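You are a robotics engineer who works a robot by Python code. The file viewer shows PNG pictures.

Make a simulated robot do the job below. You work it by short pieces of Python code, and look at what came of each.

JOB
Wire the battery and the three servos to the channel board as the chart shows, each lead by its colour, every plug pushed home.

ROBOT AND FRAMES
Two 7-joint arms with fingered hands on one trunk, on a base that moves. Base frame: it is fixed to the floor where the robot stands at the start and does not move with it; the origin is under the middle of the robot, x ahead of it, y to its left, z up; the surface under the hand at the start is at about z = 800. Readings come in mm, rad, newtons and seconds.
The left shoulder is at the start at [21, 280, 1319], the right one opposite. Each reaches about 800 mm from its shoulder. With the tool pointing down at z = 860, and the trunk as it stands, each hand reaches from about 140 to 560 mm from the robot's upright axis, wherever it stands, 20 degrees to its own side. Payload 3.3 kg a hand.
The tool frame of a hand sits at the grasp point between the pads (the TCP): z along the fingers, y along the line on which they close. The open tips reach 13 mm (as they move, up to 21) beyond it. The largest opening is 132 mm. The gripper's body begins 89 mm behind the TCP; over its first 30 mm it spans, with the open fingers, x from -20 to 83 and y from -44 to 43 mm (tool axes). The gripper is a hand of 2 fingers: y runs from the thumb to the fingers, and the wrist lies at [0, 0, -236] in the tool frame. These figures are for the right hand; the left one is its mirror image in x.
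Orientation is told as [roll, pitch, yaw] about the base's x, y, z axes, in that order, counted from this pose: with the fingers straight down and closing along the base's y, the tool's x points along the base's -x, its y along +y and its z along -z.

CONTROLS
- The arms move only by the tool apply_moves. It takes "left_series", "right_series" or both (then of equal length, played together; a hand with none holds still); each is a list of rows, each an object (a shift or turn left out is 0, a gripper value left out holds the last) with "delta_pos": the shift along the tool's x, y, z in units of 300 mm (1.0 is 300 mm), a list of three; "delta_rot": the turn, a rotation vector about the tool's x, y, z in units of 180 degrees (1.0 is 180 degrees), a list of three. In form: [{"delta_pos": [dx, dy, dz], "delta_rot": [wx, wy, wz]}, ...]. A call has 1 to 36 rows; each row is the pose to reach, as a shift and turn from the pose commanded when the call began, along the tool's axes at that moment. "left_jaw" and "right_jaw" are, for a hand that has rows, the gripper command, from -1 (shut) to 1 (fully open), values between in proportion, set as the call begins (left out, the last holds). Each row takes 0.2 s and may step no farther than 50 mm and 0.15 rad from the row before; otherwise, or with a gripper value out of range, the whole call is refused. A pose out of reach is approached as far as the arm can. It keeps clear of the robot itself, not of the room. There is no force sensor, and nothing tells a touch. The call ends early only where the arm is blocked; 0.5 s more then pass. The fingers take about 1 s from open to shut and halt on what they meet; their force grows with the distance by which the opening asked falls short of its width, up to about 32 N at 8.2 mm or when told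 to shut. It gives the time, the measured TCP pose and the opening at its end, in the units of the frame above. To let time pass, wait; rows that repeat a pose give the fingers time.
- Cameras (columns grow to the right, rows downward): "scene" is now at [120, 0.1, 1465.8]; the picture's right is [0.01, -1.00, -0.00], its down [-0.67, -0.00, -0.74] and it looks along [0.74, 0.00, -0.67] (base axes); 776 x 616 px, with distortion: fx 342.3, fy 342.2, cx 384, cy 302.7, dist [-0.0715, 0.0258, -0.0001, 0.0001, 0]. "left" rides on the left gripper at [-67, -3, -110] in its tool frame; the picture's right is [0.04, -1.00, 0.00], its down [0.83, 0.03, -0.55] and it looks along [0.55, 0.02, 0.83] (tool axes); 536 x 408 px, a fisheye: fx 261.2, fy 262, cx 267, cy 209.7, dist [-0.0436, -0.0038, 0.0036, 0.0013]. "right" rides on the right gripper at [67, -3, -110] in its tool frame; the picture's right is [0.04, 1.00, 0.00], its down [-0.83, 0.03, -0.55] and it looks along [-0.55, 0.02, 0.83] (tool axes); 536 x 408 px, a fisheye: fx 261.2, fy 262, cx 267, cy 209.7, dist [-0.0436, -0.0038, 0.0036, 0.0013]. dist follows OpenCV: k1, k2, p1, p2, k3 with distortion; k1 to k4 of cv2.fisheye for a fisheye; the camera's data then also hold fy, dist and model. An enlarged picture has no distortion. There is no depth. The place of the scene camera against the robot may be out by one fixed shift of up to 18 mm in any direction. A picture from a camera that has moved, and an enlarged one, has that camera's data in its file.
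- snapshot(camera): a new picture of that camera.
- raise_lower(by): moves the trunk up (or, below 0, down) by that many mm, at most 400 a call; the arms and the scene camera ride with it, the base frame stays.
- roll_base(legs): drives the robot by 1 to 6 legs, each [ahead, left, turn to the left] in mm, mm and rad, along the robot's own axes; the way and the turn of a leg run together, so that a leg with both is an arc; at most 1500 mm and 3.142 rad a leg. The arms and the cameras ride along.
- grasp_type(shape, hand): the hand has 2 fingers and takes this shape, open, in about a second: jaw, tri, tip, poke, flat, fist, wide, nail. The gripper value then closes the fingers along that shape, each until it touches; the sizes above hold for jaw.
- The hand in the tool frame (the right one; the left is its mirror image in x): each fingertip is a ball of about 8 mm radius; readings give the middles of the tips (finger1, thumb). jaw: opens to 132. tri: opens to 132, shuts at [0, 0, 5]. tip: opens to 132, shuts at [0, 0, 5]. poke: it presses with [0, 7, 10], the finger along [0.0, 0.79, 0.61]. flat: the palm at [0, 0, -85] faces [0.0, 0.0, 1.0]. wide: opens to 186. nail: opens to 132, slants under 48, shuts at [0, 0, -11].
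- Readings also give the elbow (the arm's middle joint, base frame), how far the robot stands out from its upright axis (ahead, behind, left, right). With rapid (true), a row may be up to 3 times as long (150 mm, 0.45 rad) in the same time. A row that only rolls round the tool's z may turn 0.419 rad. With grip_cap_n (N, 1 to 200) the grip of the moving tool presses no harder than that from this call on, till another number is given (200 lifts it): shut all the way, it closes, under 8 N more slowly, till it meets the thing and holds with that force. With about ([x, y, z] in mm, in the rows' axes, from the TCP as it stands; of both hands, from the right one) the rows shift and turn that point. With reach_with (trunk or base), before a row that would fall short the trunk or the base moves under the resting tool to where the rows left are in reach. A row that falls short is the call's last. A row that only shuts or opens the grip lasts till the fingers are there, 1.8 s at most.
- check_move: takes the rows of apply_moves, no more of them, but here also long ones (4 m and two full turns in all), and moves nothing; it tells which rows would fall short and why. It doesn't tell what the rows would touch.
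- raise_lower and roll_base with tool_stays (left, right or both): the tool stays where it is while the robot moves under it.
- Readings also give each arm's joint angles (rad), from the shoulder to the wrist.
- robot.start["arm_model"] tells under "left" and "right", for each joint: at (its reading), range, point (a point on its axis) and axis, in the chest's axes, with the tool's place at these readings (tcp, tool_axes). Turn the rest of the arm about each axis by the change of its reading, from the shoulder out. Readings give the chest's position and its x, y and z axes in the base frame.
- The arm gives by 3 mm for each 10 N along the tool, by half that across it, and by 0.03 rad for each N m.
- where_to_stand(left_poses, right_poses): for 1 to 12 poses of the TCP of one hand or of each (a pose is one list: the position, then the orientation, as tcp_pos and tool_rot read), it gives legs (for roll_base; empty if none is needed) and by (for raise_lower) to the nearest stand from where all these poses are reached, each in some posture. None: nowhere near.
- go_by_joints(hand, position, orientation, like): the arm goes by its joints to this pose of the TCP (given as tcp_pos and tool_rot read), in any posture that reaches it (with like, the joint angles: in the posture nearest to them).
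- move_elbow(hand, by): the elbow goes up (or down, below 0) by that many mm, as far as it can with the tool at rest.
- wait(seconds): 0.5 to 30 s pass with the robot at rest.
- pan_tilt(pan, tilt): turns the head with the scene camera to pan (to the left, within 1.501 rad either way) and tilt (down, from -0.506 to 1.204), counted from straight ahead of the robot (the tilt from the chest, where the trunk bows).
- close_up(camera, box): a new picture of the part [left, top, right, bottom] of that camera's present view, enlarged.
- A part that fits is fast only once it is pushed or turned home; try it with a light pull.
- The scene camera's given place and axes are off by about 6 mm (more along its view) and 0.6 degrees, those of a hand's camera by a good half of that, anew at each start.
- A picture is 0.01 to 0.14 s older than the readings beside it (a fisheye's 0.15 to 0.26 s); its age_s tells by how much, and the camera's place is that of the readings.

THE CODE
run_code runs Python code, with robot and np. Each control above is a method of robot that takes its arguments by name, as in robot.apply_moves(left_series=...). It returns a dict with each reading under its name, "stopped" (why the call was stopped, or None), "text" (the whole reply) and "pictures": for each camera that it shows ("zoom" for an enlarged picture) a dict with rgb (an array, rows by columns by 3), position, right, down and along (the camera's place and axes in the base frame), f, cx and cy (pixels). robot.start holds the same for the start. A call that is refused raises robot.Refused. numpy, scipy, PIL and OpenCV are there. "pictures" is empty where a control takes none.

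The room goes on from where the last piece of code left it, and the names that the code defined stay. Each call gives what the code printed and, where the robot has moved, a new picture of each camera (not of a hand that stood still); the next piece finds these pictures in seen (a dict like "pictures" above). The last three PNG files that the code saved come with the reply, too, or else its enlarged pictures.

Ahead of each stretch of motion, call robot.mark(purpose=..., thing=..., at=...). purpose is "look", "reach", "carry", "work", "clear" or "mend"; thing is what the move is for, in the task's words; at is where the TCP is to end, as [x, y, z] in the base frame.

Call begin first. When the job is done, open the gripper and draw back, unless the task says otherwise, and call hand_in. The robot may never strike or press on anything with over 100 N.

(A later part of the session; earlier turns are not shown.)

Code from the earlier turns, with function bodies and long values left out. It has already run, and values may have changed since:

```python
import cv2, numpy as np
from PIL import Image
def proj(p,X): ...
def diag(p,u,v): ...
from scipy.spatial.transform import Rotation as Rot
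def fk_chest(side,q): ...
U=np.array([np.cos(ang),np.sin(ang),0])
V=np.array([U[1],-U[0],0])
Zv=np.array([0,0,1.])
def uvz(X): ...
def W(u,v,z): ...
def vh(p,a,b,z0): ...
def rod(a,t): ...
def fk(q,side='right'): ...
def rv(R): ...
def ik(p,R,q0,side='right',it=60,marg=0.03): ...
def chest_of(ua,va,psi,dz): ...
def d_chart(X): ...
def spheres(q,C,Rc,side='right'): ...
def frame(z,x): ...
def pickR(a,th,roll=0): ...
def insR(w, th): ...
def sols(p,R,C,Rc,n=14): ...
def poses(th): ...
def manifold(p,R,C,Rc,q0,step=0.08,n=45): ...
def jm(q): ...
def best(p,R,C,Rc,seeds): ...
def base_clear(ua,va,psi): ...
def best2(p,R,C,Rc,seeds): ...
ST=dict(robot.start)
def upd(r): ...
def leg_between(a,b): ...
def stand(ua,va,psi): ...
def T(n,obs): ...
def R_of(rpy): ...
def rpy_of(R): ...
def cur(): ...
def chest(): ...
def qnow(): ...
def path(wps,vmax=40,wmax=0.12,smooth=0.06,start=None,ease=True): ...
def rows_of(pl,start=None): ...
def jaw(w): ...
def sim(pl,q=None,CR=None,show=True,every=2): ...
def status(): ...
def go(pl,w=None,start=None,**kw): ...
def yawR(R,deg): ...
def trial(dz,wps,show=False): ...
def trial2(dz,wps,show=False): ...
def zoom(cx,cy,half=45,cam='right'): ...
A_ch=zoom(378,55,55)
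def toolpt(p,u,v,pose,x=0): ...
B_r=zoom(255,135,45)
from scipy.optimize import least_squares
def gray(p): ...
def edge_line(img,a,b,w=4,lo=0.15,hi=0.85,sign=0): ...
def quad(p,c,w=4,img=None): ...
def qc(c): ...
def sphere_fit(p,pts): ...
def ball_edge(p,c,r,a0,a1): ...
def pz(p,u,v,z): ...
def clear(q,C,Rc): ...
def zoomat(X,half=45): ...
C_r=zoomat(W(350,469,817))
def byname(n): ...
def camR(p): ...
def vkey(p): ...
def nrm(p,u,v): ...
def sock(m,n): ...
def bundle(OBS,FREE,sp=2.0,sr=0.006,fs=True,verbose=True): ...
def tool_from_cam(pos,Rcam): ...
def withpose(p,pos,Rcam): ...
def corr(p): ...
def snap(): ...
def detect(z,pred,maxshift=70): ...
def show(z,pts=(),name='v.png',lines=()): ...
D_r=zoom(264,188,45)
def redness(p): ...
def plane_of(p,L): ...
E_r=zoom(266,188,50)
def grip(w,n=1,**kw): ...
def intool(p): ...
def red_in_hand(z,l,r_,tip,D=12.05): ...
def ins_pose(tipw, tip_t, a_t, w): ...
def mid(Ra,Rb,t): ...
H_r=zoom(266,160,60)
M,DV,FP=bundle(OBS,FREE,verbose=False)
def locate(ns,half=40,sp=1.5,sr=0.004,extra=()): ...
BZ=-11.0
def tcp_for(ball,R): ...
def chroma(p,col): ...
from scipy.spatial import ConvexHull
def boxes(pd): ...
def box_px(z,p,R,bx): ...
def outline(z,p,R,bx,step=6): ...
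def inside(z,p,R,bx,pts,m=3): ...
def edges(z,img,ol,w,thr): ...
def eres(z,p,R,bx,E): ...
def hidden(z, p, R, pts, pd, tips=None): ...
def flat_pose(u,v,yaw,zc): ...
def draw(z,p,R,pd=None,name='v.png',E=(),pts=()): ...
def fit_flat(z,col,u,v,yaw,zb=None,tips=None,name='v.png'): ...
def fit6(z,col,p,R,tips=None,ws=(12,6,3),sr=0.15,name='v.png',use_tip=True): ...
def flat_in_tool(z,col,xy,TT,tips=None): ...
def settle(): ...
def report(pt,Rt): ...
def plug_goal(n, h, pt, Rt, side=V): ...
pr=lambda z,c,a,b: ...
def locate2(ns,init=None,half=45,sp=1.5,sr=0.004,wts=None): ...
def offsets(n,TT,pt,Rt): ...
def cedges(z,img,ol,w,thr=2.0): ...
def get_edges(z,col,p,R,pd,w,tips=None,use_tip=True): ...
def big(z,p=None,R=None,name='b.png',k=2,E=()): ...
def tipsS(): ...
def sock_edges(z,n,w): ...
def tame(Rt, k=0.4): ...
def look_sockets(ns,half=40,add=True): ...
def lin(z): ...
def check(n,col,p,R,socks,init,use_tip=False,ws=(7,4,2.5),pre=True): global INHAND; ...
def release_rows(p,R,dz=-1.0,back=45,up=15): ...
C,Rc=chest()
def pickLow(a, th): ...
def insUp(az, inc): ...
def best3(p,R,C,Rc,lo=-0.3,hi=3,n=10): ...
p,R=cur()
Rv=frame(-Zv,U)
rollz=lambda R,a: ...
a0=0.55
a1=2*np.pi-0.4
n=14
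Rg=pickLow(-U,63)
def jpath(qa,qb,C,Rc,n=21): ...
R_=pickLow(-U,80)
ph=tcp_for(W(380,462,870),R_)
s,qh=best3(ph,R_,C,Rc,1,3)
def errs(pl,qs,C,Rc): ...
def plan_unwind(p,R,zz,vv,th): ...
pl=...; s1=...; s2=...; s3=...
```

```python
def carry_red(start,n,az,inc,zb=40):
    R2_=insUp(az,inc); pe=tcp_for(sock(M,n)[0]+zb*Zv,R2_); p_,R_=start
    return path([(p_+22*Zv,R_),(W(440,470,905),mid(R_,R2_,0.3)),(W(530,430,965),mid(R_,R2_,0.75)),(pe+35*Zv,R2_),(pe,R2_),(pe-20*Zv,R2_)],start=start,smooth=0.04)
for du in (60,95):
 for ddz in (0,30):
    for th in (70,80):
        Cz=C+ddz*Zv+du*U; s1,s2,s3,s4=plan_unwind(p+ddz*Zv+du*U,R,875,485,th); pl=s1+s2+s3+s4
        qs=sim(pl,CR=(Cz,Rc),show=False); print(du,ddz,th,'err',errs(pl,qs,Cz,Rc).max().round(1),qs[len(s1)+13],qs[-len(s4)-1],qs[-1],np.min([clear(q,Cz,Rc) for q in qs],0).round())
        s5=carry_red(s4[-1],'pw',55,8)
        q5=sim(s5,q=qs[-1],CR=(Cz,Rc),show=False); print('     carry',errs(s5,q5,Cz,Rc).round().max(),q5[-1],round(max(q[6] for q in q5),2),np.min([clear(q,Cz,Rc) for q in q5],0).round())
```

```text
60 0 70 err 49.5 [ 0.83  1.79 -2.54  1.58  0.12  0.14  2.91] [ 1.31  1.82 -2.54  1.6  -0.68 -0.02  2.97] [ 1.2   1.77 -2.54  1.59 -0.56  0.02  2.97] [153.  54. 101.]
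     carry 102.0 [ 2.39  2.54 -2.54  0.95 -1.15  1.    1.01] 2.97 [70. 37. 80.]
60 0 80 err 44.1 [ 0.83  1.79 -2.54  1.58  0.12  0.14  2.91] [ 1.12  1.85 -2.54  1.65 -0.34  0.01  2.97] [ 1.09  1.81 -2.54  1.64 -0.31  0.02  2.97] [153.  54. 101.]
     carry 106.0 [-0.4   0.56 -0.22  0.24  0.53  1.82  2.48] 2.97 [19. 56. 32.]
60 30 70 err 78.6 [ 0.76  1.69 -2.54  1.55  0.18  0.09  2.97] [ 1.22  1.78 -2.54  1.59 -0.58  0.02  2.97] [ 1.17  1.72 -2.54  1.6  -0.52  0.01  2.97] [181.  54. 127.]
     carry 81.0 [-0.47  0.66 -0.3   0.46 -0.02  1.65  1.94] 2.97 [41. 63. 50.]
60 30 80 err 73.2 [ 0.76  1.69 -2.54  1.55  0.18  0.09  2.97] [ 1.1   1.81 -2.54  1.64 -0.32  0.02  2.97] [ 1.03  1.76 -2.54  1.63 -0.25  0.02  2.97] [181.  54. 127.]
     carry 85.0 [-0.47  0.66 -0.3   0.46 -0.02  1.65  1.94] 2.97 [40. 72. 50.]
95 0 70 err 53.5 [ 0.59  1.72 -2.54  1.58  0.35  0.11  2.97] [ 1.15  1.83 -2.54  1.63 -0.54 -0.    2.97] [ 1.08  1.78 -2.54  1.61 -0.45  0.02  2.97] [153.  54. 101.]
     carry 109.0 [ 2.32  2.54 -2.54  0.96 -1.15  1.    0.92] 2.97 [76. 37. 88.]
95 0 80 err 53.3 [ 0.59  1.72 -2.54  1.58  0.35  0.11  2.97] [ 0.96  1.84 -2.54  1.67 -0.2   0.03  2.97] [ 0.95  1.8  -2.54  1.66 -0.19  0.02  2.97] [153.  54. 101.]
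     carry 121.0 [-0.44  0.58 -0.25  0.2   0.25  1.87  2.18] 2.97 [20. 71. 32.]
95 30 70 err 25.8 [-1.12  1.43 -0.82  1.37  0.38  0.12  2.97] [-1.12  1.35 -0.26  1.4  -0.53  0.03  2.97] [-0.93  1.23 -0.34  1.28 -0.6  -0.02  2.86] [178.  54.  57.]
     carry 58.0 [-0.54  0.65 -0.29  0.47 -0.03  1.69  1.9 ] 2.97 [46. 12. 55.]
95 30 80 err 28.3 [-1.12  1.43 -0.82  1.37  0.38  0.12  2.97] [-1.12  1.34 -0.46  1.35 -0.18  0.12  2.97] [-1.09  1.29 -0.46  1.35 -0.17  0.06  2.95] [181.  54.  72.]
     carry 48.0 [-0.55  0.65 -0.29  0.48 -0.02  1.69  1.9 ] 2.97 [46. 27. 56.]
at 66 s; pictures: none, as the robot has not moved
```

```python
def plan_unwind(p,R,zz,vv,th,yaw):
    a0=0.7; a1=2*np.pi-0.42; A=W(510,vv-10,zz); B=W(410,vv,zz-8)
    s1=path([(A,rollz(Rv,a0))],vmax=30,wmax=0.135,ease=False,start=(p,R))
    n=13; s2=[(A+(B-A)*t,rollz(Rv,a0+(a1-a0)*t)) for t in np.arange(1,n+1)/n]
    Rg=yawR(pickLow(-U,th),yaw); s3=path([(tcp_for(W(380,462,860),Rg),Rg)],start=s2[-1],vmax=20,wmax=0.12,ease=True)
    s4=path([(tcp_for(W(378,462,828),Rg),Rg)],start=s3[-1],vmax=15)
    return s1,s2,s3,s4
def carry_red(start,n,az,inc,zb=100):
    R2_=insUp(az,inc); pe=tcp_for(sock(M,n)[0]+zb*Zv,R2_); p_,R_=start
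    return path([(p_+20*Zv,R_),(W(420,480,880),insUp(55,80)),(W(520,450,955),insUp(50,45)),(pe,R2_)],start=start,smooth=0.04)
for ddz in (60,75):
  for th in (70,80):
    for yaw in (0,8):
        Cz=C+ddz*Zv; s1,s2,s3,s4=plan_unwind(p+ddz*Zv,R,878,485,th,yaw); pl=s1+s2+s3+s4
        qs=sim(pl,CR=(Cz,Rc),show=False); print(ddz,th,yaw,'err',errs(pl,qs,Cz,Rc).max().round(1),qs[len(s1)+12],qs[-len(s4)-1],qs[-1],np.min([clear(q,Cz,Rc) for q in qs],0).round())
        s5=carry_red(s4[-1],'pw',55,8)
        q5=sim(s5,q=qs[-1],CR=(Cz,Rc),show=False); print('     carry',len(s5),errs(s5,q5,Cz,Rc).round().max(),q5[-1],round(max(q[6] for q in q5),2),np.min([clear(q,Cz,Rc) for q in q5],0).round())
print(np.array([insUp(55,89)[:,0]@U,insUp(55,89)[:,0]@V]), yawR(pickLow(-U,89),8)[:,0]@V)
```

```text
60 70 0 err 0.1 [ 0.08  1.53 -1.71  1.39  0.05  0.14  2.81] [-0.32  1.32 -0.79  1.22 -0.79  0.01  2.97] [-0.21  1.18 -0.83  1.02 -0.81  0.01  2.85] [179.  54.  57.]
     carry 20 0.0 [-0.5   0.67 -0.33  0.62  0.82  1.49  2.76] 2.91 [84. 15. 65.]
60 70 8 err 0.1 [ 0.08  1.53 -1.71  1.39  0.05  0.14  2.81] [-0.08  1.37 -1.16  1.3  -0.66 -0.01  2.97] [-0.05  1.24 -1.17  1.13 -0.67  0.01  2.9 ] [187.  54.  57.]
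     carry 19 0.0 [-0.48  0.65 -0.33  0.59  0.85  1.51  2.8 ] 2.97 [80. 15. 65.]
60 80 0 err 0.1 [ 0.08  1.53 -1.71  1.39  0.05  0.14  2.81] [-0.83  1.34 -0.4   1.36 -0.5   0.02  2.97] [-0.63  1.2  -0.47  1.17 -0.59  0.    2.82] [192.  54.  72.]
     carry 19 0.0 [-0.57  0.71 -0.3   0.74  0.62  1.43  2.58] 2.86 [100.  15.  80.]
60 80 8 err 0.1 [ 0.08  1.53 -1.71  1.39  0.05  0.14  2.81] [-0.54  1.43 -0.86  1.4  -0.34  0.01  2.97] [-0.44  1.29 -0.86  1.23 -0.41  0.02  2.87] [196.  54.  72.]
     carry 18 0.0 [-0.49  0.66 -0.33  0.61  0.84  1.5   2.78] 2.94 [82. 15. 81.]
75 70 0 err 0.1 [-0.09  1.47 -1.52  1.33  0.04  0.15  2.8 ] [-0.18  1.28 -0.96  1.14 -0.75  0.04  2.97] [-0.09  1.14 -1.    0.92 -0.76  0.06  2.86] [183.  54.  57.]
     carry 20 0.0 [-0.41  0.63 -0.32  0.48  0.68  1.58  2.65] 2.9 [77. 15. 65.]
75 70 8 err 0.1 [-0.09  1.47 -1.52  1.33  0.04  0.15  2.8 ] [ 0.02  1.32 -1.29  1.23 -0.64  0.01  2.97] [ 0.04  1.19 -1.31  1.04 -0.63  0.05  2.91] [190.  54.  57.]
     carry 19 0.0 [-0.4   0.62 -0.31  0.46  0.7   1.6   2.67] 2.97 [74. 15. 65.]
75 80 0 err 0.1 [-0.09  1.47 -1.52  1.33  0.04  0.15  2.8 ] [-0.63  1.31 -0.61  1.29 -0.47  0.04  2.97] [-0.48  1.18 -0.66  1.09 -0.54  0.04  2.84] [196.  54.  72.]
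     carry 19 0.0 [-0.49  0.68 -0.3   0.62  0.49  1.5   2.47] 2.87 [95. 15. 80.]
75 80 8 err 0.1 [-0.09  1.47 -1.52  1.33  0.04  0.15  2.8 ] [-0.34  1.38 -1.07  1.33 -0.33  0.03  2.97] [-0.28  1.25 -1.07  1.15 -0.37  0.06  2.89] [196.  54.  72.]
     carry 18 0.0 [-0.4   0.62 -0.31  0.46  0.7   1.59  2.67] 2.97 [74. 15. 81.]
[ 0.82 -0.57] -0.13915190422268914
at 66 s; pictures: none, as the robot has not moved
```

```python
robot.mark(purpose='reach',thing='red lead, right plug',at=[float(x) for x in W(374,462,818)])
r=upd(robot.raise_lower(by=65)); status()
def rows_of(pl,start=None):
    p0,R0_=start if start is not None else cur(); out=[]; prev=np.zeros(3)
    for p,R in pl:
        v=Rot.from_matrix(R0_.T@R).as_rotvec(); n=np.linalg.norm(v)
        if n>1e-6:
            v2=v*(1-2*np.pi/n)
            if np.linalg.norm(v2-prev)<np.linalg.norm(v-prev): v=v2
        prev=v; out.append(dict(delta_pos=[float(x) for x in R0_.T@(p-p0)/300],delta_rot=[float(x) for x in v/np.pi]))
    return out
p,R=cur(); C,Rc=chest()
s1,s2,s3,s4=plan_unwind(p,R,880,485,72,2); pl=s1+s2+s3
qs=sim(pl,every=4); print(len(pl),robot.check_move(right_series=rows_of(pl+s4))['text'])
```

```text
t 67.8 tcp [546.8 440.7 929.5] w 26.9 q [-0.12  1.31 -1.92  1.27  1.29 -0.13 -3.02] elbow [ 399.  400. 1317.] clear [200. 114. 159.] tips [[1.0, 22.2, -11.9], [-0.3, -22.3, -10.9]]
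0 True [542. 445. 923.] [-0.01  1.39 -1.93  1.4   1.1  -0.14 -2.97] [198. 118. 158.] elb [ 405.  412. 1336.]
4 True [524. 462. 899.] [ 0.25  1.58 -1.77  1.58  0.25 -0.1  -2.63] [207. 114. 156.] elb [ 417.  421. 1388.]
8 True [502. 476. 879.] [ 0.37  1.49 -1.61  1.35 -0.34  0.13 -2.01] [227.  61. 144.] elb [ 434.  416. 1367.]
12 True [472. 479. 877.] [ 0.23  1.52 -1.59  1.38 -0.22  0.13 -0.41] [229.  87. 141.] elb [ 426.  418. 1371.]
16 True [441. 482. 874.] [ 0.11  1.52 -1.6   1.39 -0.08  0.14  1.2 ] [211.  84. 139.] elb [ 420.  419. 1373.]
20 True [410. 485. 872.] [-0.01  1.52 -1.61  1.37  0.05  0.14  2.81] [229.  81. 136.] elb [ 415.  419. 1370.]
24 True [390. 471. 859.] [-0.11  1.45 -1.32  1.36 -0.34  0.07  2.97] [222. 100. 112.] elb [ 417.  415. 1352.]
27 True [377. 462. 850.] [-0.34  1.33 -0.84  1.25 -0.69  0.02  2.97] [209. 105.  92.] elb [ 404.  408. 1323.]
28 every row is in reach
right fingertips at the last pose, as now bent (base frame): [[1378.0, -92.0, 829.0], [1353.0, -56.0, 829.0]]
at 68 s; pictures: scene, right, left
```

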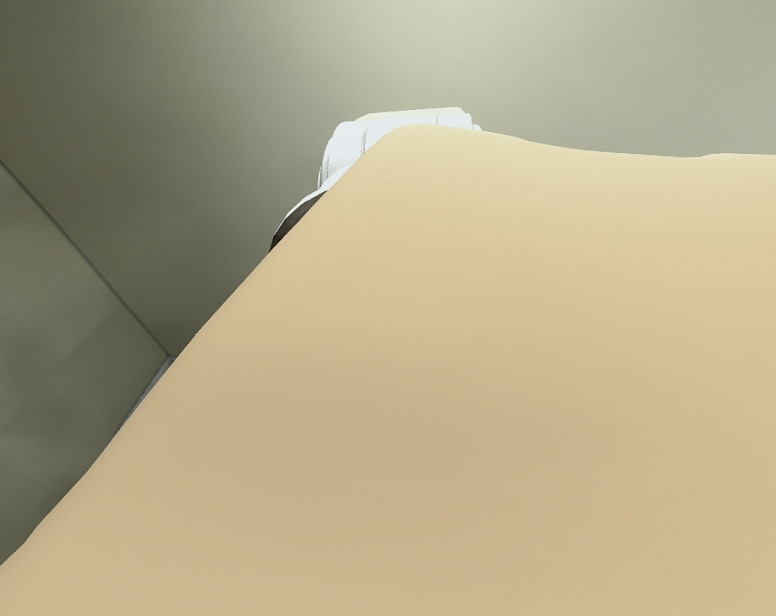

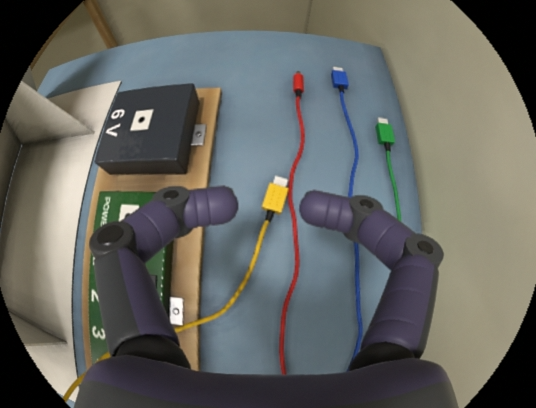

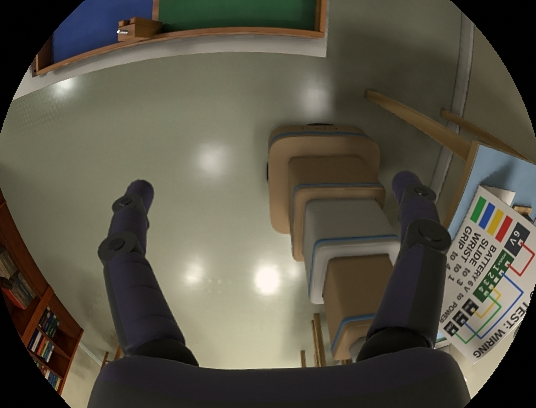

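```python
try:
    r=go(pl,w=23); settle(); status()
except robot.Refused as e: print('refused',e)
```

```text
refused row 9 steps farther than a row can; nothing moved
at 68 s; pictures: scene
```

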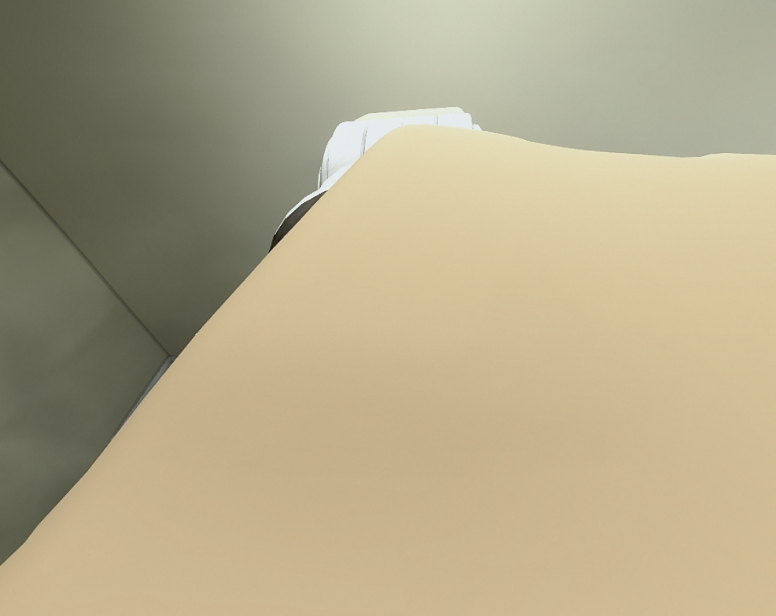

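```python
A=W(450,483,878); a0=0.9; a1=2*np.pi-0.7; n=12
s1=path([(A,rollz(Rv,a0))],vmax=30,wmax=0.135,ease=False)
s2=[(A,rollz(Rv,a0+(a1-a0)*t)) for t in np.arange(1,n+1)/n]
Rg=yawR(pickLow(-U,72),2); s3=path([(tcp_for(W(380,462,860),Rg),Rg)],start=s2[-1],vmax=25,wmax=0.125,ease=True)
s4=path([(tcp_for(W(376,462,828),Rg),Rg)],start=s3[-1],vmax=15)
pl=s1+s2+s3; qs=sim(pl+s4,every=4); ck=robot.check_move(right_series=rows_of(pl+s4))['text']; print(len(pl),ck)
if ck.startswith('every'):
    try:
        r=go(pl,w=23); settle(); status()
    except robot.Refused as e: print('refused',e)
```

```text
0 True [536. 445. 924.] [-0.06  1.37 -1.92  1.38  1.14 -0.15 -2.96] [197. 118. 158.] elb [ 401.  411. 1332.]
4 True [493. 464. 901.] [ 0.1   1.56 -1.83  1.59  0.52 -0.15 -2.58] [203. 111. 155.] elb [ 412.  421. 1382.]
8 True [450. 483. 878.] [ 0.24  1.53 -1.69  1.39 -0.12  0.14 -2.17] [231.  61. 142.] elb [ 422.  419. 1375.]
12 True [450. 483. 878.] [ 0.2   1.53 -1.65  1.39 -0.12  0.14 -0.62] [231.  71. 142.] elb [ 422.  419. 1375.]
16 True [450. 483. 878.] [ 0.16  1.53 -1.62  1.39 -0.12  0.14  0.94] [221.  83. 142.] elb [ 422.  419. 1375.]
20 True [450. 483. 878.] [ 0.13  1.53 -1.58  1.39 -0.13  0.14  2.5 ] [229.  83. 142.] elb [ 421.  419. 1375.]
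24 True [413. 473. 864.] [ 0.15  1.47 -1.55  1.39 -0.33  0.06  2.82] [222. 101. 120.] elb [ 425.  416. 1359.]
28 True [377. 462. 850.] [-0.33  1.33 -0.84  1.25 -0.69  0.02  2.97] [209. 105.  92.] elb [ 404.  408. 1323.]
32 True [373. 462. 821.] [-0.25  1.21 -0.87  1.08 -0.71  0.02  2.87] [188. 106.  63.] elb [ 401.  395. 1291.]
33 True [373. 462. 818.] [-0.24  1.2  -0.87  1.06 -0.71  0.02  2.86] [186. 106.  60.] elb [ 401.  394. 1287.]
29 every row is in reach
right fingertips at the last pose, as now bent (base frame): [[1377.0, -93.0, 829.0], [1351.0, -57.0, 829.0]]
t 74.0 tcp [374.91 461.19 849.4 ] w 21.7 q [-0.26  1.37 -1.01  1.29 -0.61  0.04  3.04] elbow [ 411.  408. 1332.] clear [213. 107.  95.] tips [[-0.5, 18.9, -11.1], [0.4, -20.4, -10.8]]
t 74.5 tcp [375.16 461.35 849.5 ] w 21.7 q [-0.26  1.37 -1.01  1.29 -0.61  0.04  3.04] elbow [ 411.  409. 1331.] clear [213. 107.  95.] tips [[-0.5, 18.9, -11.1], [0.4, -20.4, -10.8]]
at 75 s; pictures: scene, right
```

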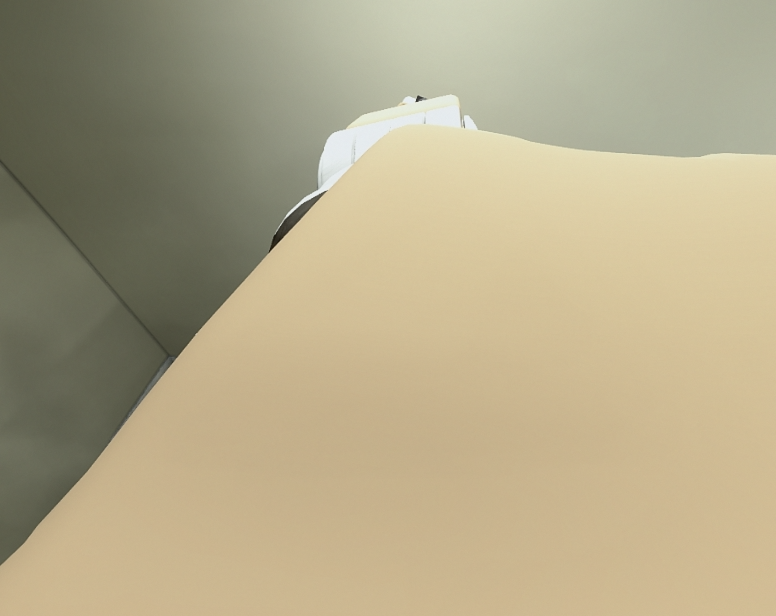

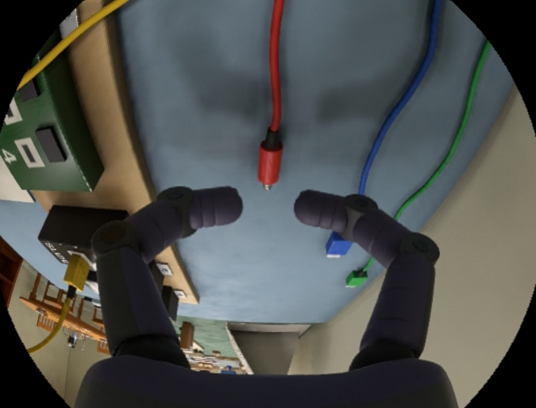

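```python
_t=np.linspace(0,2*np.pi,40,endpoint=False)
def rings(prof): return np.vstack([np.c_[np.full(40,x),r*np.cos(_t),r*np.sin(_t)] for x,r in prof])
RP=dict(R=6.03,L=25.1,c=0.9,Rp=2.5,Lp=9.0)
def red_parts(rp):
    return dict(body=rings([(0,rp['R']-rp['c']),(-rp['c'],rp['R']),(-rp['L']+rp['c'],rp['R']),(-rp['L'],rp['R']-rp['c'])]),
        pin=rings([(-1,rp['Rp'])]+[(rp['Lp']-rp['Rp']*(1-np.sin(a)),max(0.05,rp['Rp']*np.cos(a))) for a in np.linspace(0,np.pi/2,6)]),
        rel=rings([(-rp['L']+1,3.6),(-rp['L'],3.6),(-rp['L']-10,2.65)]))
def hull_eq(z,p,R,X): px=proj(z,p+X@R.T); H=ConvexHull(px); return px[H.vertices],H.equations
def sdist(eq,pts): return (np.asarray(pts)@eq[:,:2].T+eq[:,2]).max(1)
def red_edges(z,p,R,w,tips,rp,parts,mask=None):
    PP=red_parts(rp); HH={k:hull_eq(z,p,R,X) for k,X in PP.items()}; img=lin(z); out={}
    depth={k:np.linalg.norm(p+X.mean(0)@R.T-z['position']) for k,X in PP.items()}
    for k in parts:
        v,eq=HH[k]; ol=[]; seg=np.roll(v,-1,0)-v; l=np.linalg.norm(seg,axis=1); s=np.r_[0,np.cumsum(l)]; c=v.mean(0)
        for t in np.arange(0,s[-1],4):
            i=np.searchsorted(s,t,'right')-1; d=seg[i]/l[i]; n=np.array([d[1],-d[0]]); n*=np.sign(n@(v[i]-c)); ol.append((0,0,v[i]+d*(t-s[i]),n))
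        pts=np.array([o[2] for o in ol]); ok=np.ones(len(ol),bool)
        for k2 in PP:
            if k2!=k and (k!='body' or depth[k2]<depth[k]+3): ok&=sdist(HH[k2][1],pts)>3
        for X,r in (tips or []):
            ok&=np.linalg.norm(pts-proj(z,X)[0],axis=1)>r*z['f']/((X-z['position'])@np.array(z['along']))+2
        if mask is not None: ok&=mask(k,pts)
        ol=[o for o,x in zip(ol,ok) if x]
        E=cedges(z,img,ol,w) if (w<8 or k!='body') else edges(z,cv2.GaussianBlur(chroma(z,'r'),(0,0),0.8),ol,w,4)
        out[k]=np.array([e[2] for e in E]).reshape(-1,2)
    return out
def axisR(a):
    a=a/np.linalg.norm(a); h=np.eye(3)[np.abs(a).argmin()]; y=np.cross(a,h); y/=np.linalg.norm(y); return np.stack([a,y,np.cross(a,y)],1)
def fit_red(z,p,a,tips=None,ws=(25,12,6,3),flat=None,parts=('body','pin'),sa=0.3,rp=None,mask=None):
    rp=rp or RP; R=axisR(a); PP=red_parts(rp); x=np.zeros(5)
    def po(x): return p+x[:3],Rot.from_rotvec(R[:,1]*x[3]+R[:,2]*x[4]).as_matrix()@R
    for w in ws:
        E=red_edges(z,*po(x),w,tips,rp,parts if w<8 else ('body',),mask)
        def f(x):
            pp,RR=po(x); r=[sdist(hull_eq(z,pp,RR,PP[k])[1],E[k]) for k in E if len(E[k])]+[x[:3]/(10 if w<8 else 3),x[3:]/(sa if w<8 else 0.05)]
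            if flat is not None: r.append([(pp[2]-flat)/0.4,RR[2,0]/0.005])
            return np.concatenate(r)
        s=least_squares(f,x,loss='cauchy',f_scale=max(0.7,w/4),x_scale='jac'); x=s.x
    pp,RR=po(x); print('fit_red n',{k:len(v) for k,v in E.items()},'med',np.median(np.abs(s.fun)).round(2))
    im=cv2.resize((np.power(z['rgb']/255,0.6)*255).astype(np.uint8),None,fx=1.5,fy=1.5,interpolation=cv2.INTER_CUBIC)
    for k,X in PP.items():
        v=hull_eq(z,pp,RR,X)[0]; cv2.polylines(im,[(((v+0.5)*1.5-0.5)*16).round().astype(np.int32)],True,(0,255,255),1,cv2.LINE_AA,4)
    Image.fromarray(im).save('b.png'); return pp,RR[:,0]
pe_,ae_=fit_red(corr(D_r),W(343.5,470.2,826.2),-U,flat=826.3); print(uvz(pe_),ae_@U,ae_@V)
import shutil; shutil.copy('b.png','b0.png')
TT=locate2(['c4'],init=['c4'])
X_r=zoom(270,160,45); pr_,ar_=fit_red(corr(X_r),W(361.5,462.3,826.2),-U,flat=826.0); print(uvz(pr_),ar_@U,ar_@V,ar_[2])
```

```text
fit_red n {'body': 159, 'pin': 38} med 0.29
[347.   470.33 830.27] -0.999979998591791 -0.006268687146635603
cam corr [-3.86 -1.09  1.51] mrad [-0.27  1.74  0.55] rms px 0.06
true tcp [373.01 460.33 849.78] read [375.16 461.35 849.5 ]
cam corr [-4.   -1.41  1.28] mrad [0.1  1.33 1.26] n [52] med 0.3 true tcp [372.92 460.06 849.49] read [375.16 461.35 849.5 ]
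fit_red n {'body': 154, 'pin': 21} med 0.25
[362.68 460.95 827.9 ] -0.9995667237019482 0.0063060739514707 -0.02875062258580692
at 75 s; pictures: b0.png, s.png, b.png
```

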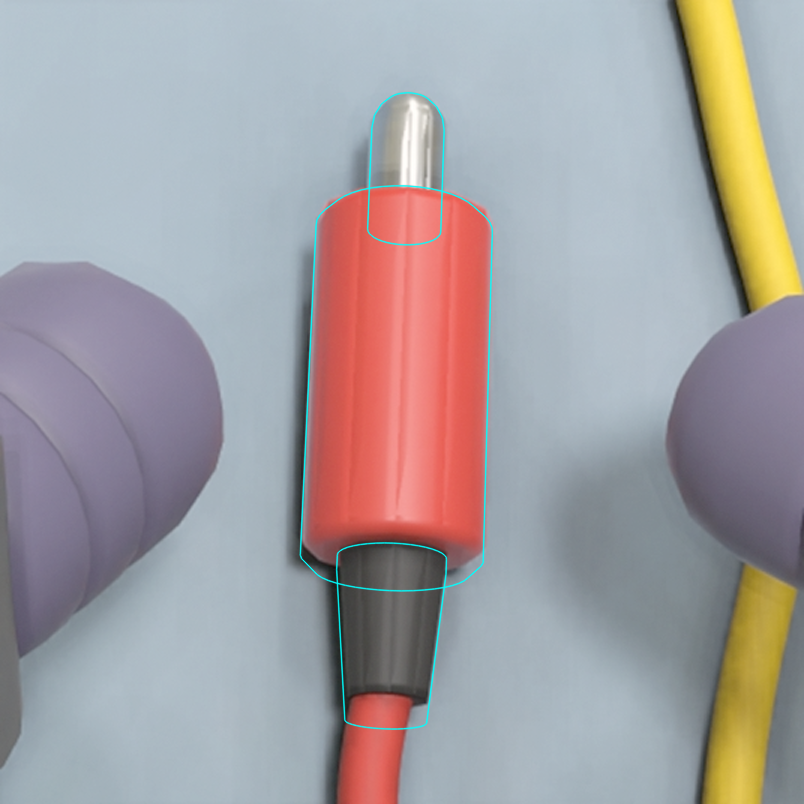

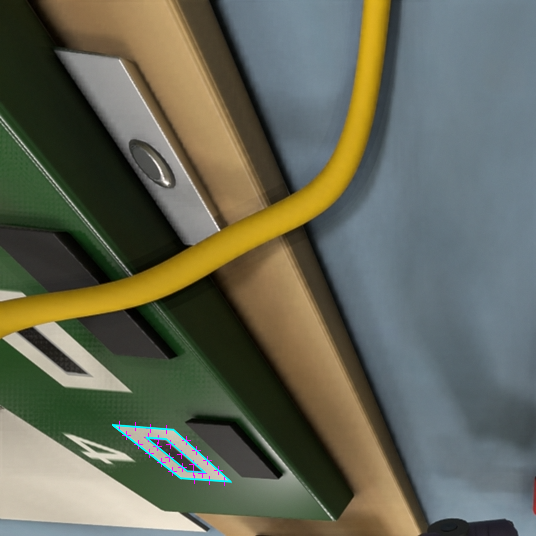

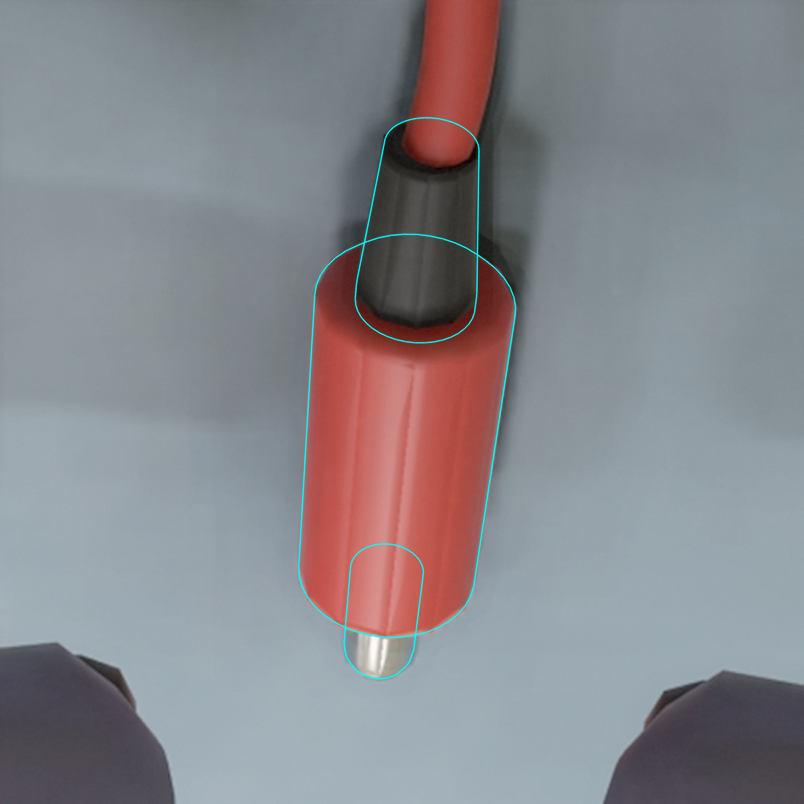

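```python
zs=[corr(z) for z in (B_r,C_r,D_r,E_r)]
keys=['R','L','c','Rp','Lp']; x=np.array([6.1,24.2,0.6,2.5,9.0,344.5,470.4,826.5,0.0])
def un(x):
    a=-U*np.cos(x[8])+V*np.sin(x[8]); return dict(zip(keys,x[:5])),W(*x[5:8]),axisR(a)
for w in (7,4,2.5):
    rp,p_,R_=un(x); EE=[red_edges(z,p_,R_,w,None,rp,('body','pin')) for z in zs]
    def f(x):
        rp,p_,R_=un(x); PP=red_parts(rp)
        return np.concatenate([sdist(hull_eq(z,p_,R_,PP[k])[1],E[k]) for z,E in zip(zs,EE) for k in E if len(E[k])])
    s=least_squares(f,x,loss='cauchy',x_scale='jac'); x=s.x; print(x,np.median(np.abs(s.fun)))
RP=dict(zip(keys,x[:5]))
pr_,ar_=fit_red(corr(X_r),W(361.5,461,826.2),-U,flat=x[7],ws=(12,6,3)); print(uvz(pr_),ar_@U,ar_@V,ar_[2])
```

```text
[  6.17  23.97   0.4    2.66   9.36 345.57 470.29 826.5   -0.  ] 0.3150682442594075
[  6.17  24.21   0.53   2.69   9.27 345.49 470.29 826.42  -0.  ] 0.2969569396150007
[  6.17  24.17   0.5    2.69   9.33 345.51 470.29 826.43  -0.  ] 0.2855968611759181
fit_red n {'body': 155, 'pin': 23} med 0.27
[361.22 461.11 826.1 ] -0.9999770859945685 0.006490436659746962 0.0019239848692798474
at 75 s; pictures: b.png
```

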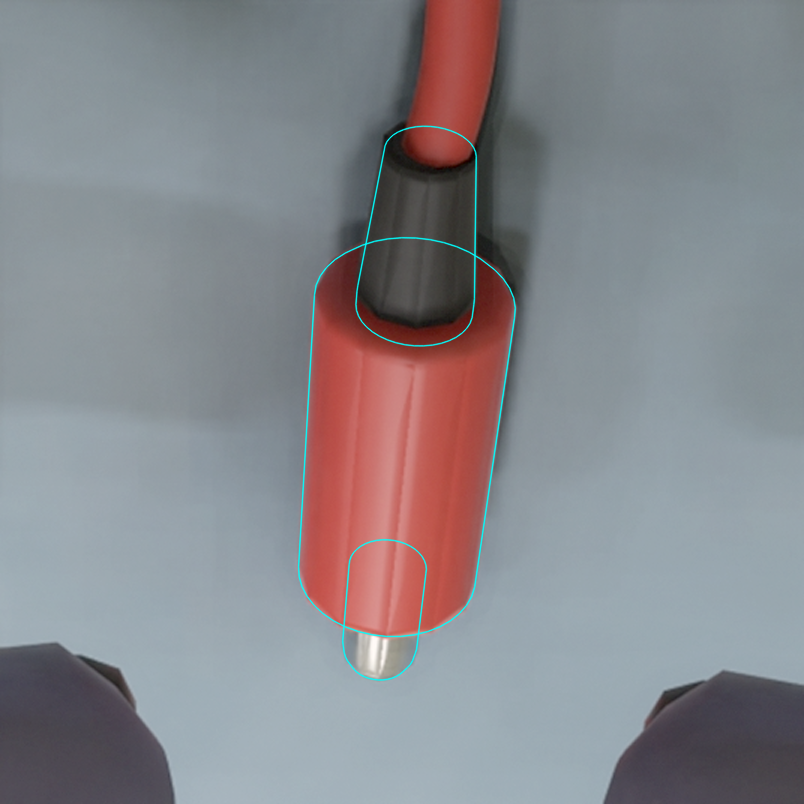

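```python
RP['Rp']=2.6; RP['Lp']=9.2
Rg=pickLow(ar_*[1,1,0],72); ball=pr_-17.5*ar_; ball[2]=827.0
pl=path([(tcp_for(ball,Rg),Rg)],vmax=12,start=TT)
r=go(pl,start=TT)
r=grip(0,n=4,grip_cap_n=8)
robot.mark(purpose='carry',thing='red lead plug to POWER',at=[float(x) for x in sock(M,'pw')[0]+20*Zv])
p,R=cur()
r=go([(p+k*Zv,R) for k in (5,12,19,24)]); settle(); status()
X2=zoom(266,205,50)
a0_=Rg.T@ar_; p0_=np.array([0,-0.5,BZ])+17.5*a0_+np.array([0,0,2.0])
def rreport(p_,a_):
    b=np.mean(ST['right_fingertips'],0); b[0]=0; t=(b-p_)@a_
    print('grip from shoulder',round(-t,1),'axis point - ball',p_+a_*t-b,'angle to tool z',np.degrees(np.arctan2(-a_[0],a_[2])).round(1),'a_y',a_[1].round(3),'tip',p_+9.2*a_)
prt,art=fit_red(intool(X2),p0_,a0_,tipsS()); rreport(prt,art)
```

```text
t 75.9 tcp [378.76 462.61 818.1 ] w 22.0 q [-0.17  1.23 -1.02  1.07 -0.66  0.07  2.95] elbow [ 413.  393. 1293.] clear [188. 104.  61.] tips [[-0.5, 18.9, -11.1], [0.6, -19.7, -11.9]]
t 77.2 tcp [378.09 462.17 816.7 ] w 10.5 q [-0.17  1.22 -1.02  1.07 -0.66  0.07  2.95] elbow [ 412.  394. 1294.] clear [187. 105.  60.] tips [[0.3, 11.5, -11.9], [0.0, -13.8, -13.1]]
t 78.3 tcp [378.84 462.66 840.9 ] w 8.2 q [-0.24  1.32 -0.99  1.22 -0.63  0.05  3.02] elbow [ 410.  407. 1319.] clear [205. 106.  84.] tips [[-0.3, 11.8, -10.9], [-0.5, -12.3, -11.7]]
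t 78.8 tcp [378.9  462.58 840.7 ] w 8.2 q [-0.24  1.32 -0.99  1.22 -0.63  0.06  3.02] elbow [ 409.  404. 1316.] clear [205. 105.  84.] tips [[-0.3, 11.8, -10.9], [-0.5, -12.3, -11.7]]
fit_red n {'body': 88, 'pin': 14} med 0.43
grip from shoulder 19.1 axis point - ball [0.93 0.63 3.23] angle to tool z 73.8 a_y -0.01 tip [-26.24   0.09  -0.18]
at 79 s; pictures: scene, right, b.png
```

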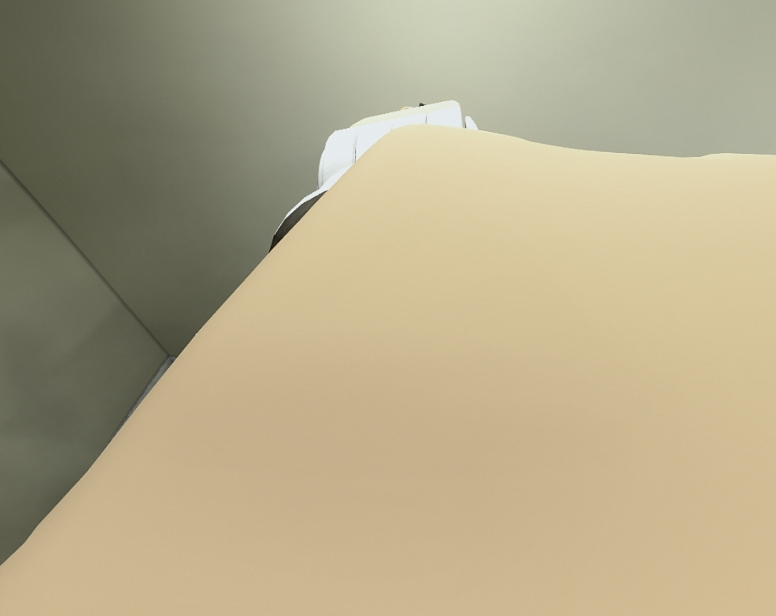

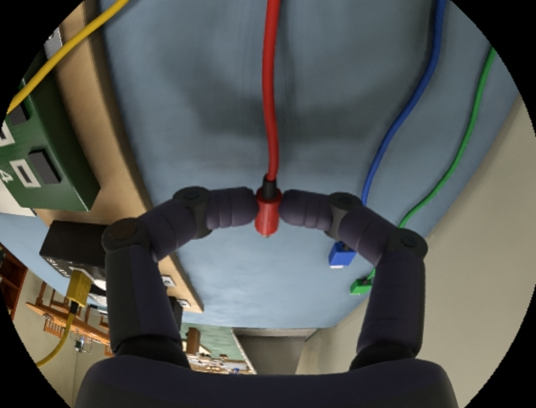

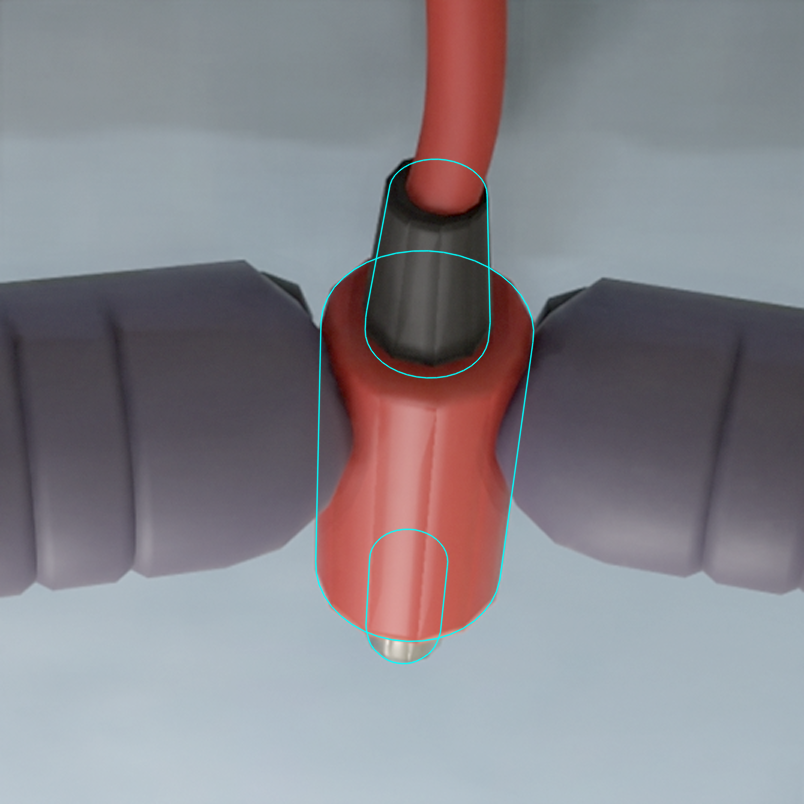

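```python
def red_goal(n,h,p_,a_,az):
    w=np.cos(np.radians(az))*V-np.sin(np.radians(az))*U
    A=frame(a_,[0,0,-1]); B=frame(-Zv,w); R=B@A.T
    return sock(M,n)[0]+(h+RP['Lp'])*Zv-R@p_,R
C,Rc=chest(); p,R=cur()
for ddz in (0,-30,-60):
    print(ddz,[(az,best3(*red_goal('pw',-9,prt,art,az),C+ddz*Zv,Rc,1,3)[0]) for az in (40,48,55,65)])
pe,Re=red_goal('pw',72,prt,art,48); print(uvz(pe))
wp=[(W(415,470,875),insUp(58,88)),(W(515,455,955),insUp(52,50)),(W(540,380,965),insUp(48,24)),(pe,Re)]
pl=path(wp,smooth=0.05); qs=sim(pl,every=2); print(robot.check_move(right_series=rows_of(pl))['text'])
```

```text
0 [(40, -1.0), (48, -1.0), (55, -1.0), (65, 0.41)]
-30 [(40, -1.0), (48, 0.32), (55, 0.54), (65, 0.51)]
-60 [(40, 0.5), (48, 0.6), (55, 0.55), (65, 0.43)]
[552.11 314.51 949.34]
0 True [381. 463. 843.] [-0.29  1.32 -0.91  1.22 -0.65  0.04  2.97] [205. 104.  87.] elb [ 407.  406. 1319.]
2 True [392. 465. 853.] [-0.41  1.42 -0.92  1.35 -0.42  0.05  2.89] [218. 105. 107.] elb [ 406.  414. 1345.]
4 True [405. 468. 865.] [-0.53  1.5  -0.97  1.43 -0.14  0.07  2.77] [225. 100. 129.] elb [ 409.  418. 1366.]
6 True [424. 468. 882.] [-0.62  1.55 -1.03  1.43  0.16  0.17  2.68] [229.  85. 146.] elb [ 412.  420. 1380.]
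8 True [457. 464. 909.] [-0.69  1.56 -1.09  1.33  0.51  0.36  2.75] [233.  59. 167.] elb [ 409.  420. 1382.]
10 True [492. 458. 936.] [-0.72  1.48 -1.09  1.13  0.82  0.57  2.89] [226.  34. 185.] elb [ 392.  418. 1364.]
12 True [518. 440. 956.] [-0.77  1.29 -0.85  0.9   0.96  0.85  2.97] [210.  22. 188.] elb [ 359.  407. 1327.]
14 True [532. 403. 962.] [-0.67  1.06 -0.64  0.71  0.98  1.17  2.97] [175.  32. 174.] elb [ 335.  380. 1275.]
16 True [545. 350. 957.] [-0.56  0.89 -0.54  0.67  0.94  1.34  2.88] [138.  68. 150.] elb [ 329.  352. 1235.]
18 True [552. 315. 949.] [-0.52  0.82 -0.57  0.69  0.95  1.34  2.84] [120. 100. 131.] elb [ 327.  338. 1219.]
every row is in reach
right fingertips at the last pose, as now bent (base frame): [[1441.0, 131.0, 954.0], [1416.0, 136.0, 954.0]]
at 79 s; pictures: scene
```

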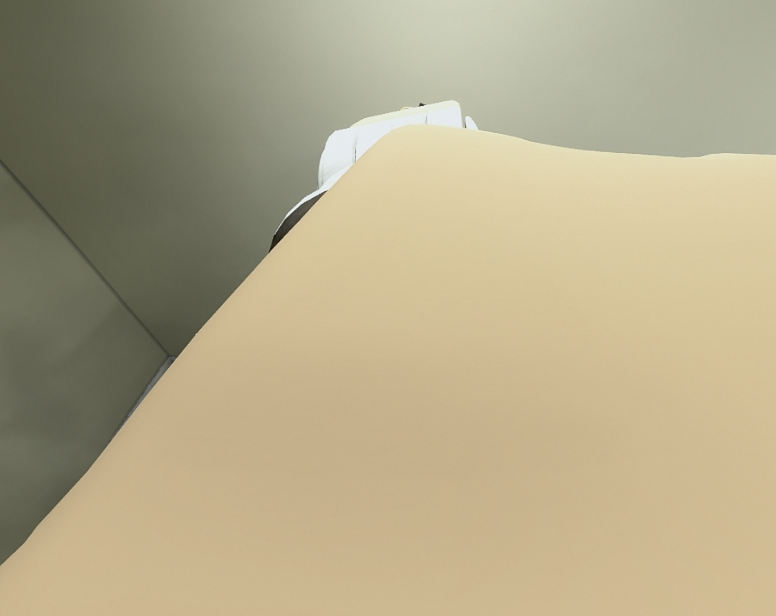

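```python
WALL=610
wp=[(W(415,466,875),insUp(58,88)),(W(510,432,950),insUp(50,52)),(W(540,365,962),insUp(46,24)),(pe,Re)]
pl=path(wp,smooth=0.05); qs=sim(pl,show=False); print(np.min([clear(q,C,Rc) for q in qs],0))
ck=robot.check_move(right_series=rows_of(pl))['text']; print(ck)
if ck.startswith('every'):
    r=go(pl)
    X3=zoom(266,215,55)
    prt2,art2=fit_red(intool(X3),prt,art,tipsS(),ws=(12,6,3)); rreport(prt2,art2)
```

```text
[117.08  33.43  86.83]
every row is in reach
right fingertips at the last pose, as now bent (base frame): [[1441.0, 131.0, 954.0], [1416.0, 136.0, 954.0]]
t 83.7 tcp [550.98 315.11 951.5 ] w 7.1 q [-0.6   0.86 -0.51  0.81  0.81  1.31  2.69] elbow [ 320.  348. 1235.] clear [135.  92. 133.] tips [[-0.2, 11.3, -11.5], [0.3, -11.7, -11.1]]
fit_red n {'body': 79, 'pin': 19} med 0.53
grip from shoulder 19.2 axis point - ball [0.75 0.68 4.71] angle to tool z 80.7 a_y -0.022 tip [-27.28  -0.15  -2.01]
at 84 s; pictures: scene, right, b.png
```

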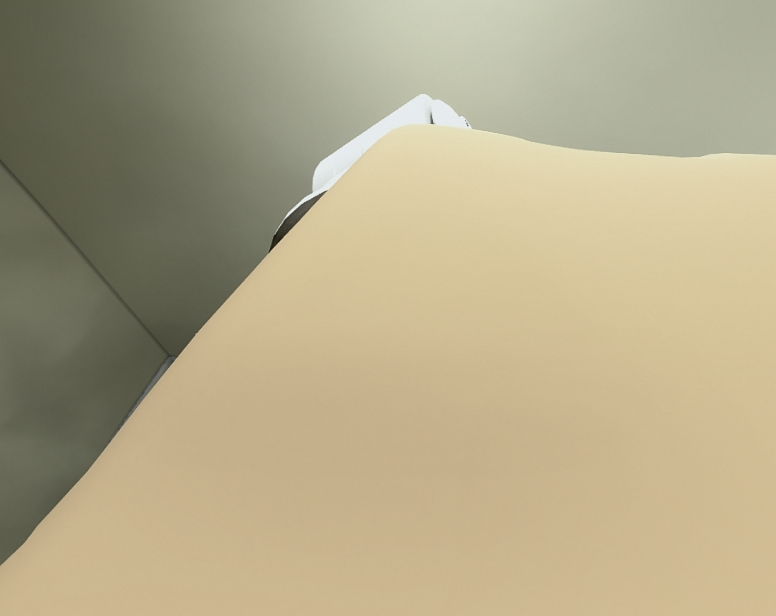

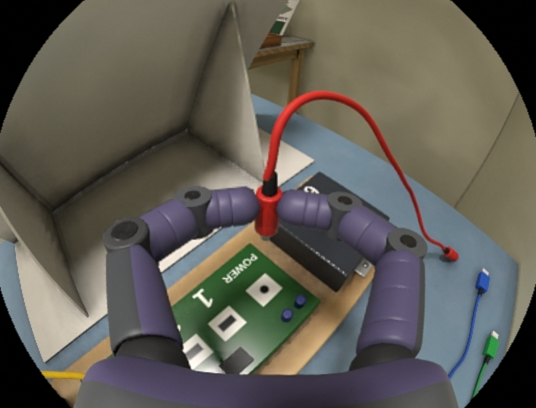

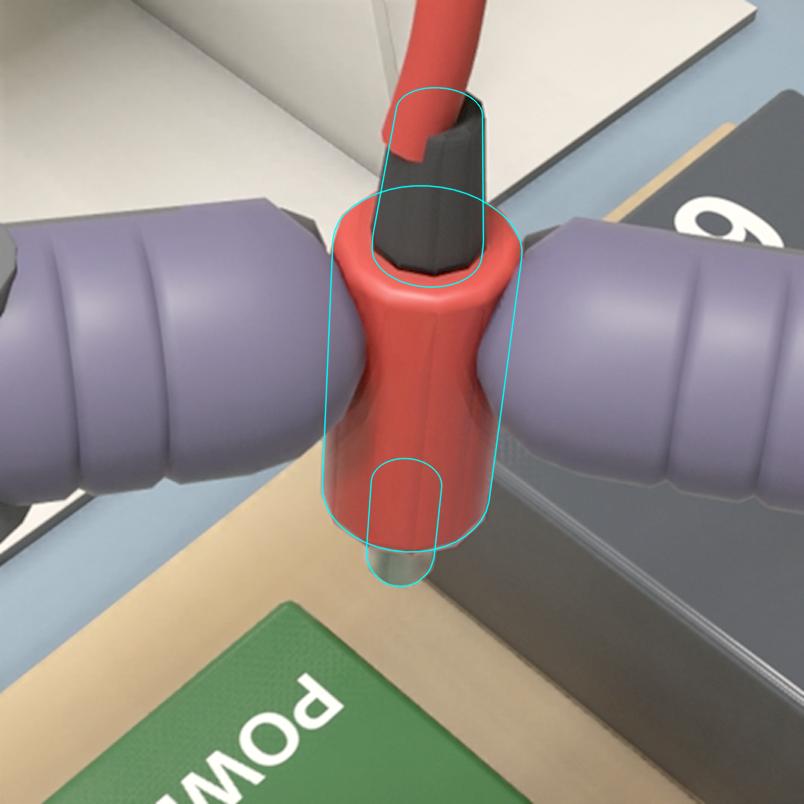

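```python
T('cap1',[(corr(A_ch),136,420),(corr(H_r),348,46)]); T('cap2',[(corr(A_ch),128,464),(corr(H_r),199,40)])
r=upd(robot.raise_lower(by=-62)); settle(); status()
INHAND=None
TT=locate2(['pw','c1'],init=['c1','c2'])
X4=zoom(266,215,50)
prt3,art3=fit_red(intool(X4),prt2,art2,tipsS(),ws=(12,6,3)); rreport(prt3,art3)
def roffsets(n,TT,p_,a_):
    a=TT[1]@a_; tip=TT[0]+TT[1]@p_+RP['Lp']*a; d=tip-sock(M,n)[0]
    print('pin offset u,v,z',np.array([d@U,d@V,d[2]]),'lean deg u,v',np.degrees([a@U,a@V]))
roffsets('pw',TT,prt3,art3)
C,Rc=chest()
for az in (48,55):
    pl=path([red_goal('pw',2,prt3,art3,az),red_goal('pw',-10,prt3,art3,az)],start=TT,smooth=0); print(az,robot.check_move(right_series=rows_of(pl,TT))['text'][:150]); q=sim(pl,show=False)[-1]; print(q,np.array(clear(q,C,Rc)).round())
```

```text
cap1 [540.91 348.17 862.63] [0.3 0.3]
cap2 [556.03 349.14 863.41] [0.4 0.4]
t 85.5 tcp [551.33 314.38 889.6 ] w 7.6 q [-0.73  0.89 -0.2   0.98  0.07  1.29  2.1 ] elbow [ 313.  359. 1195.] clear [105.  91.  72.] tips [[-0.2, 11.3, -11.5], [0.3, -12.4, -12.8]]
c2 rejected 465 4.4
cam corr [-2.82 -0.37 -1.88] mrad [-0.83  2.79  3.11] rms px 0.13
true tcp [550.   311.94 888.59] read [551.33 314.38 889.6 ]
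cam corr [-2.79 -0.03 -2.17] mrad [1.88 4.77 2.76] n [79, 134] med 0.25 true tcp [550.04 312.   888.48] read [551.33 314.38 889.6 ]
fit_red n {'body': 94, 'pin': 21} med 0.46
grip from shoulder 18.8 axis point - ball [0.69 0.83 4.64] angle to tool z 81.3 a_y -0.022 tip [-27.01  -0.33  -3.29]
pin offset u,v,z [-4.74 -0.82 11.23] lean deg u,v [-6.07  4.18]
48 every row is in reach
right fingertips at the last pose, as now bent (base frame): [[1443.0, 129.0, 870.0], [1420.0, 134.0, 870.0]]
[-0.23  0.7  -0.5   0.25  0.02  1.74  2.04] [42. 87. 31.]
55 every row is in reach
right fingertips at the last pose, as now bent (base frame): [[1442.0, 128.0, 870.0], [1420.0, 136.0, 870.0]]
[-0.48  0.71 -0.25  0.62  0.06  1.5   2.07] [ 57. 109.  31.]
at 86 s; pictures: scene, right, left, s.png, b.png
```

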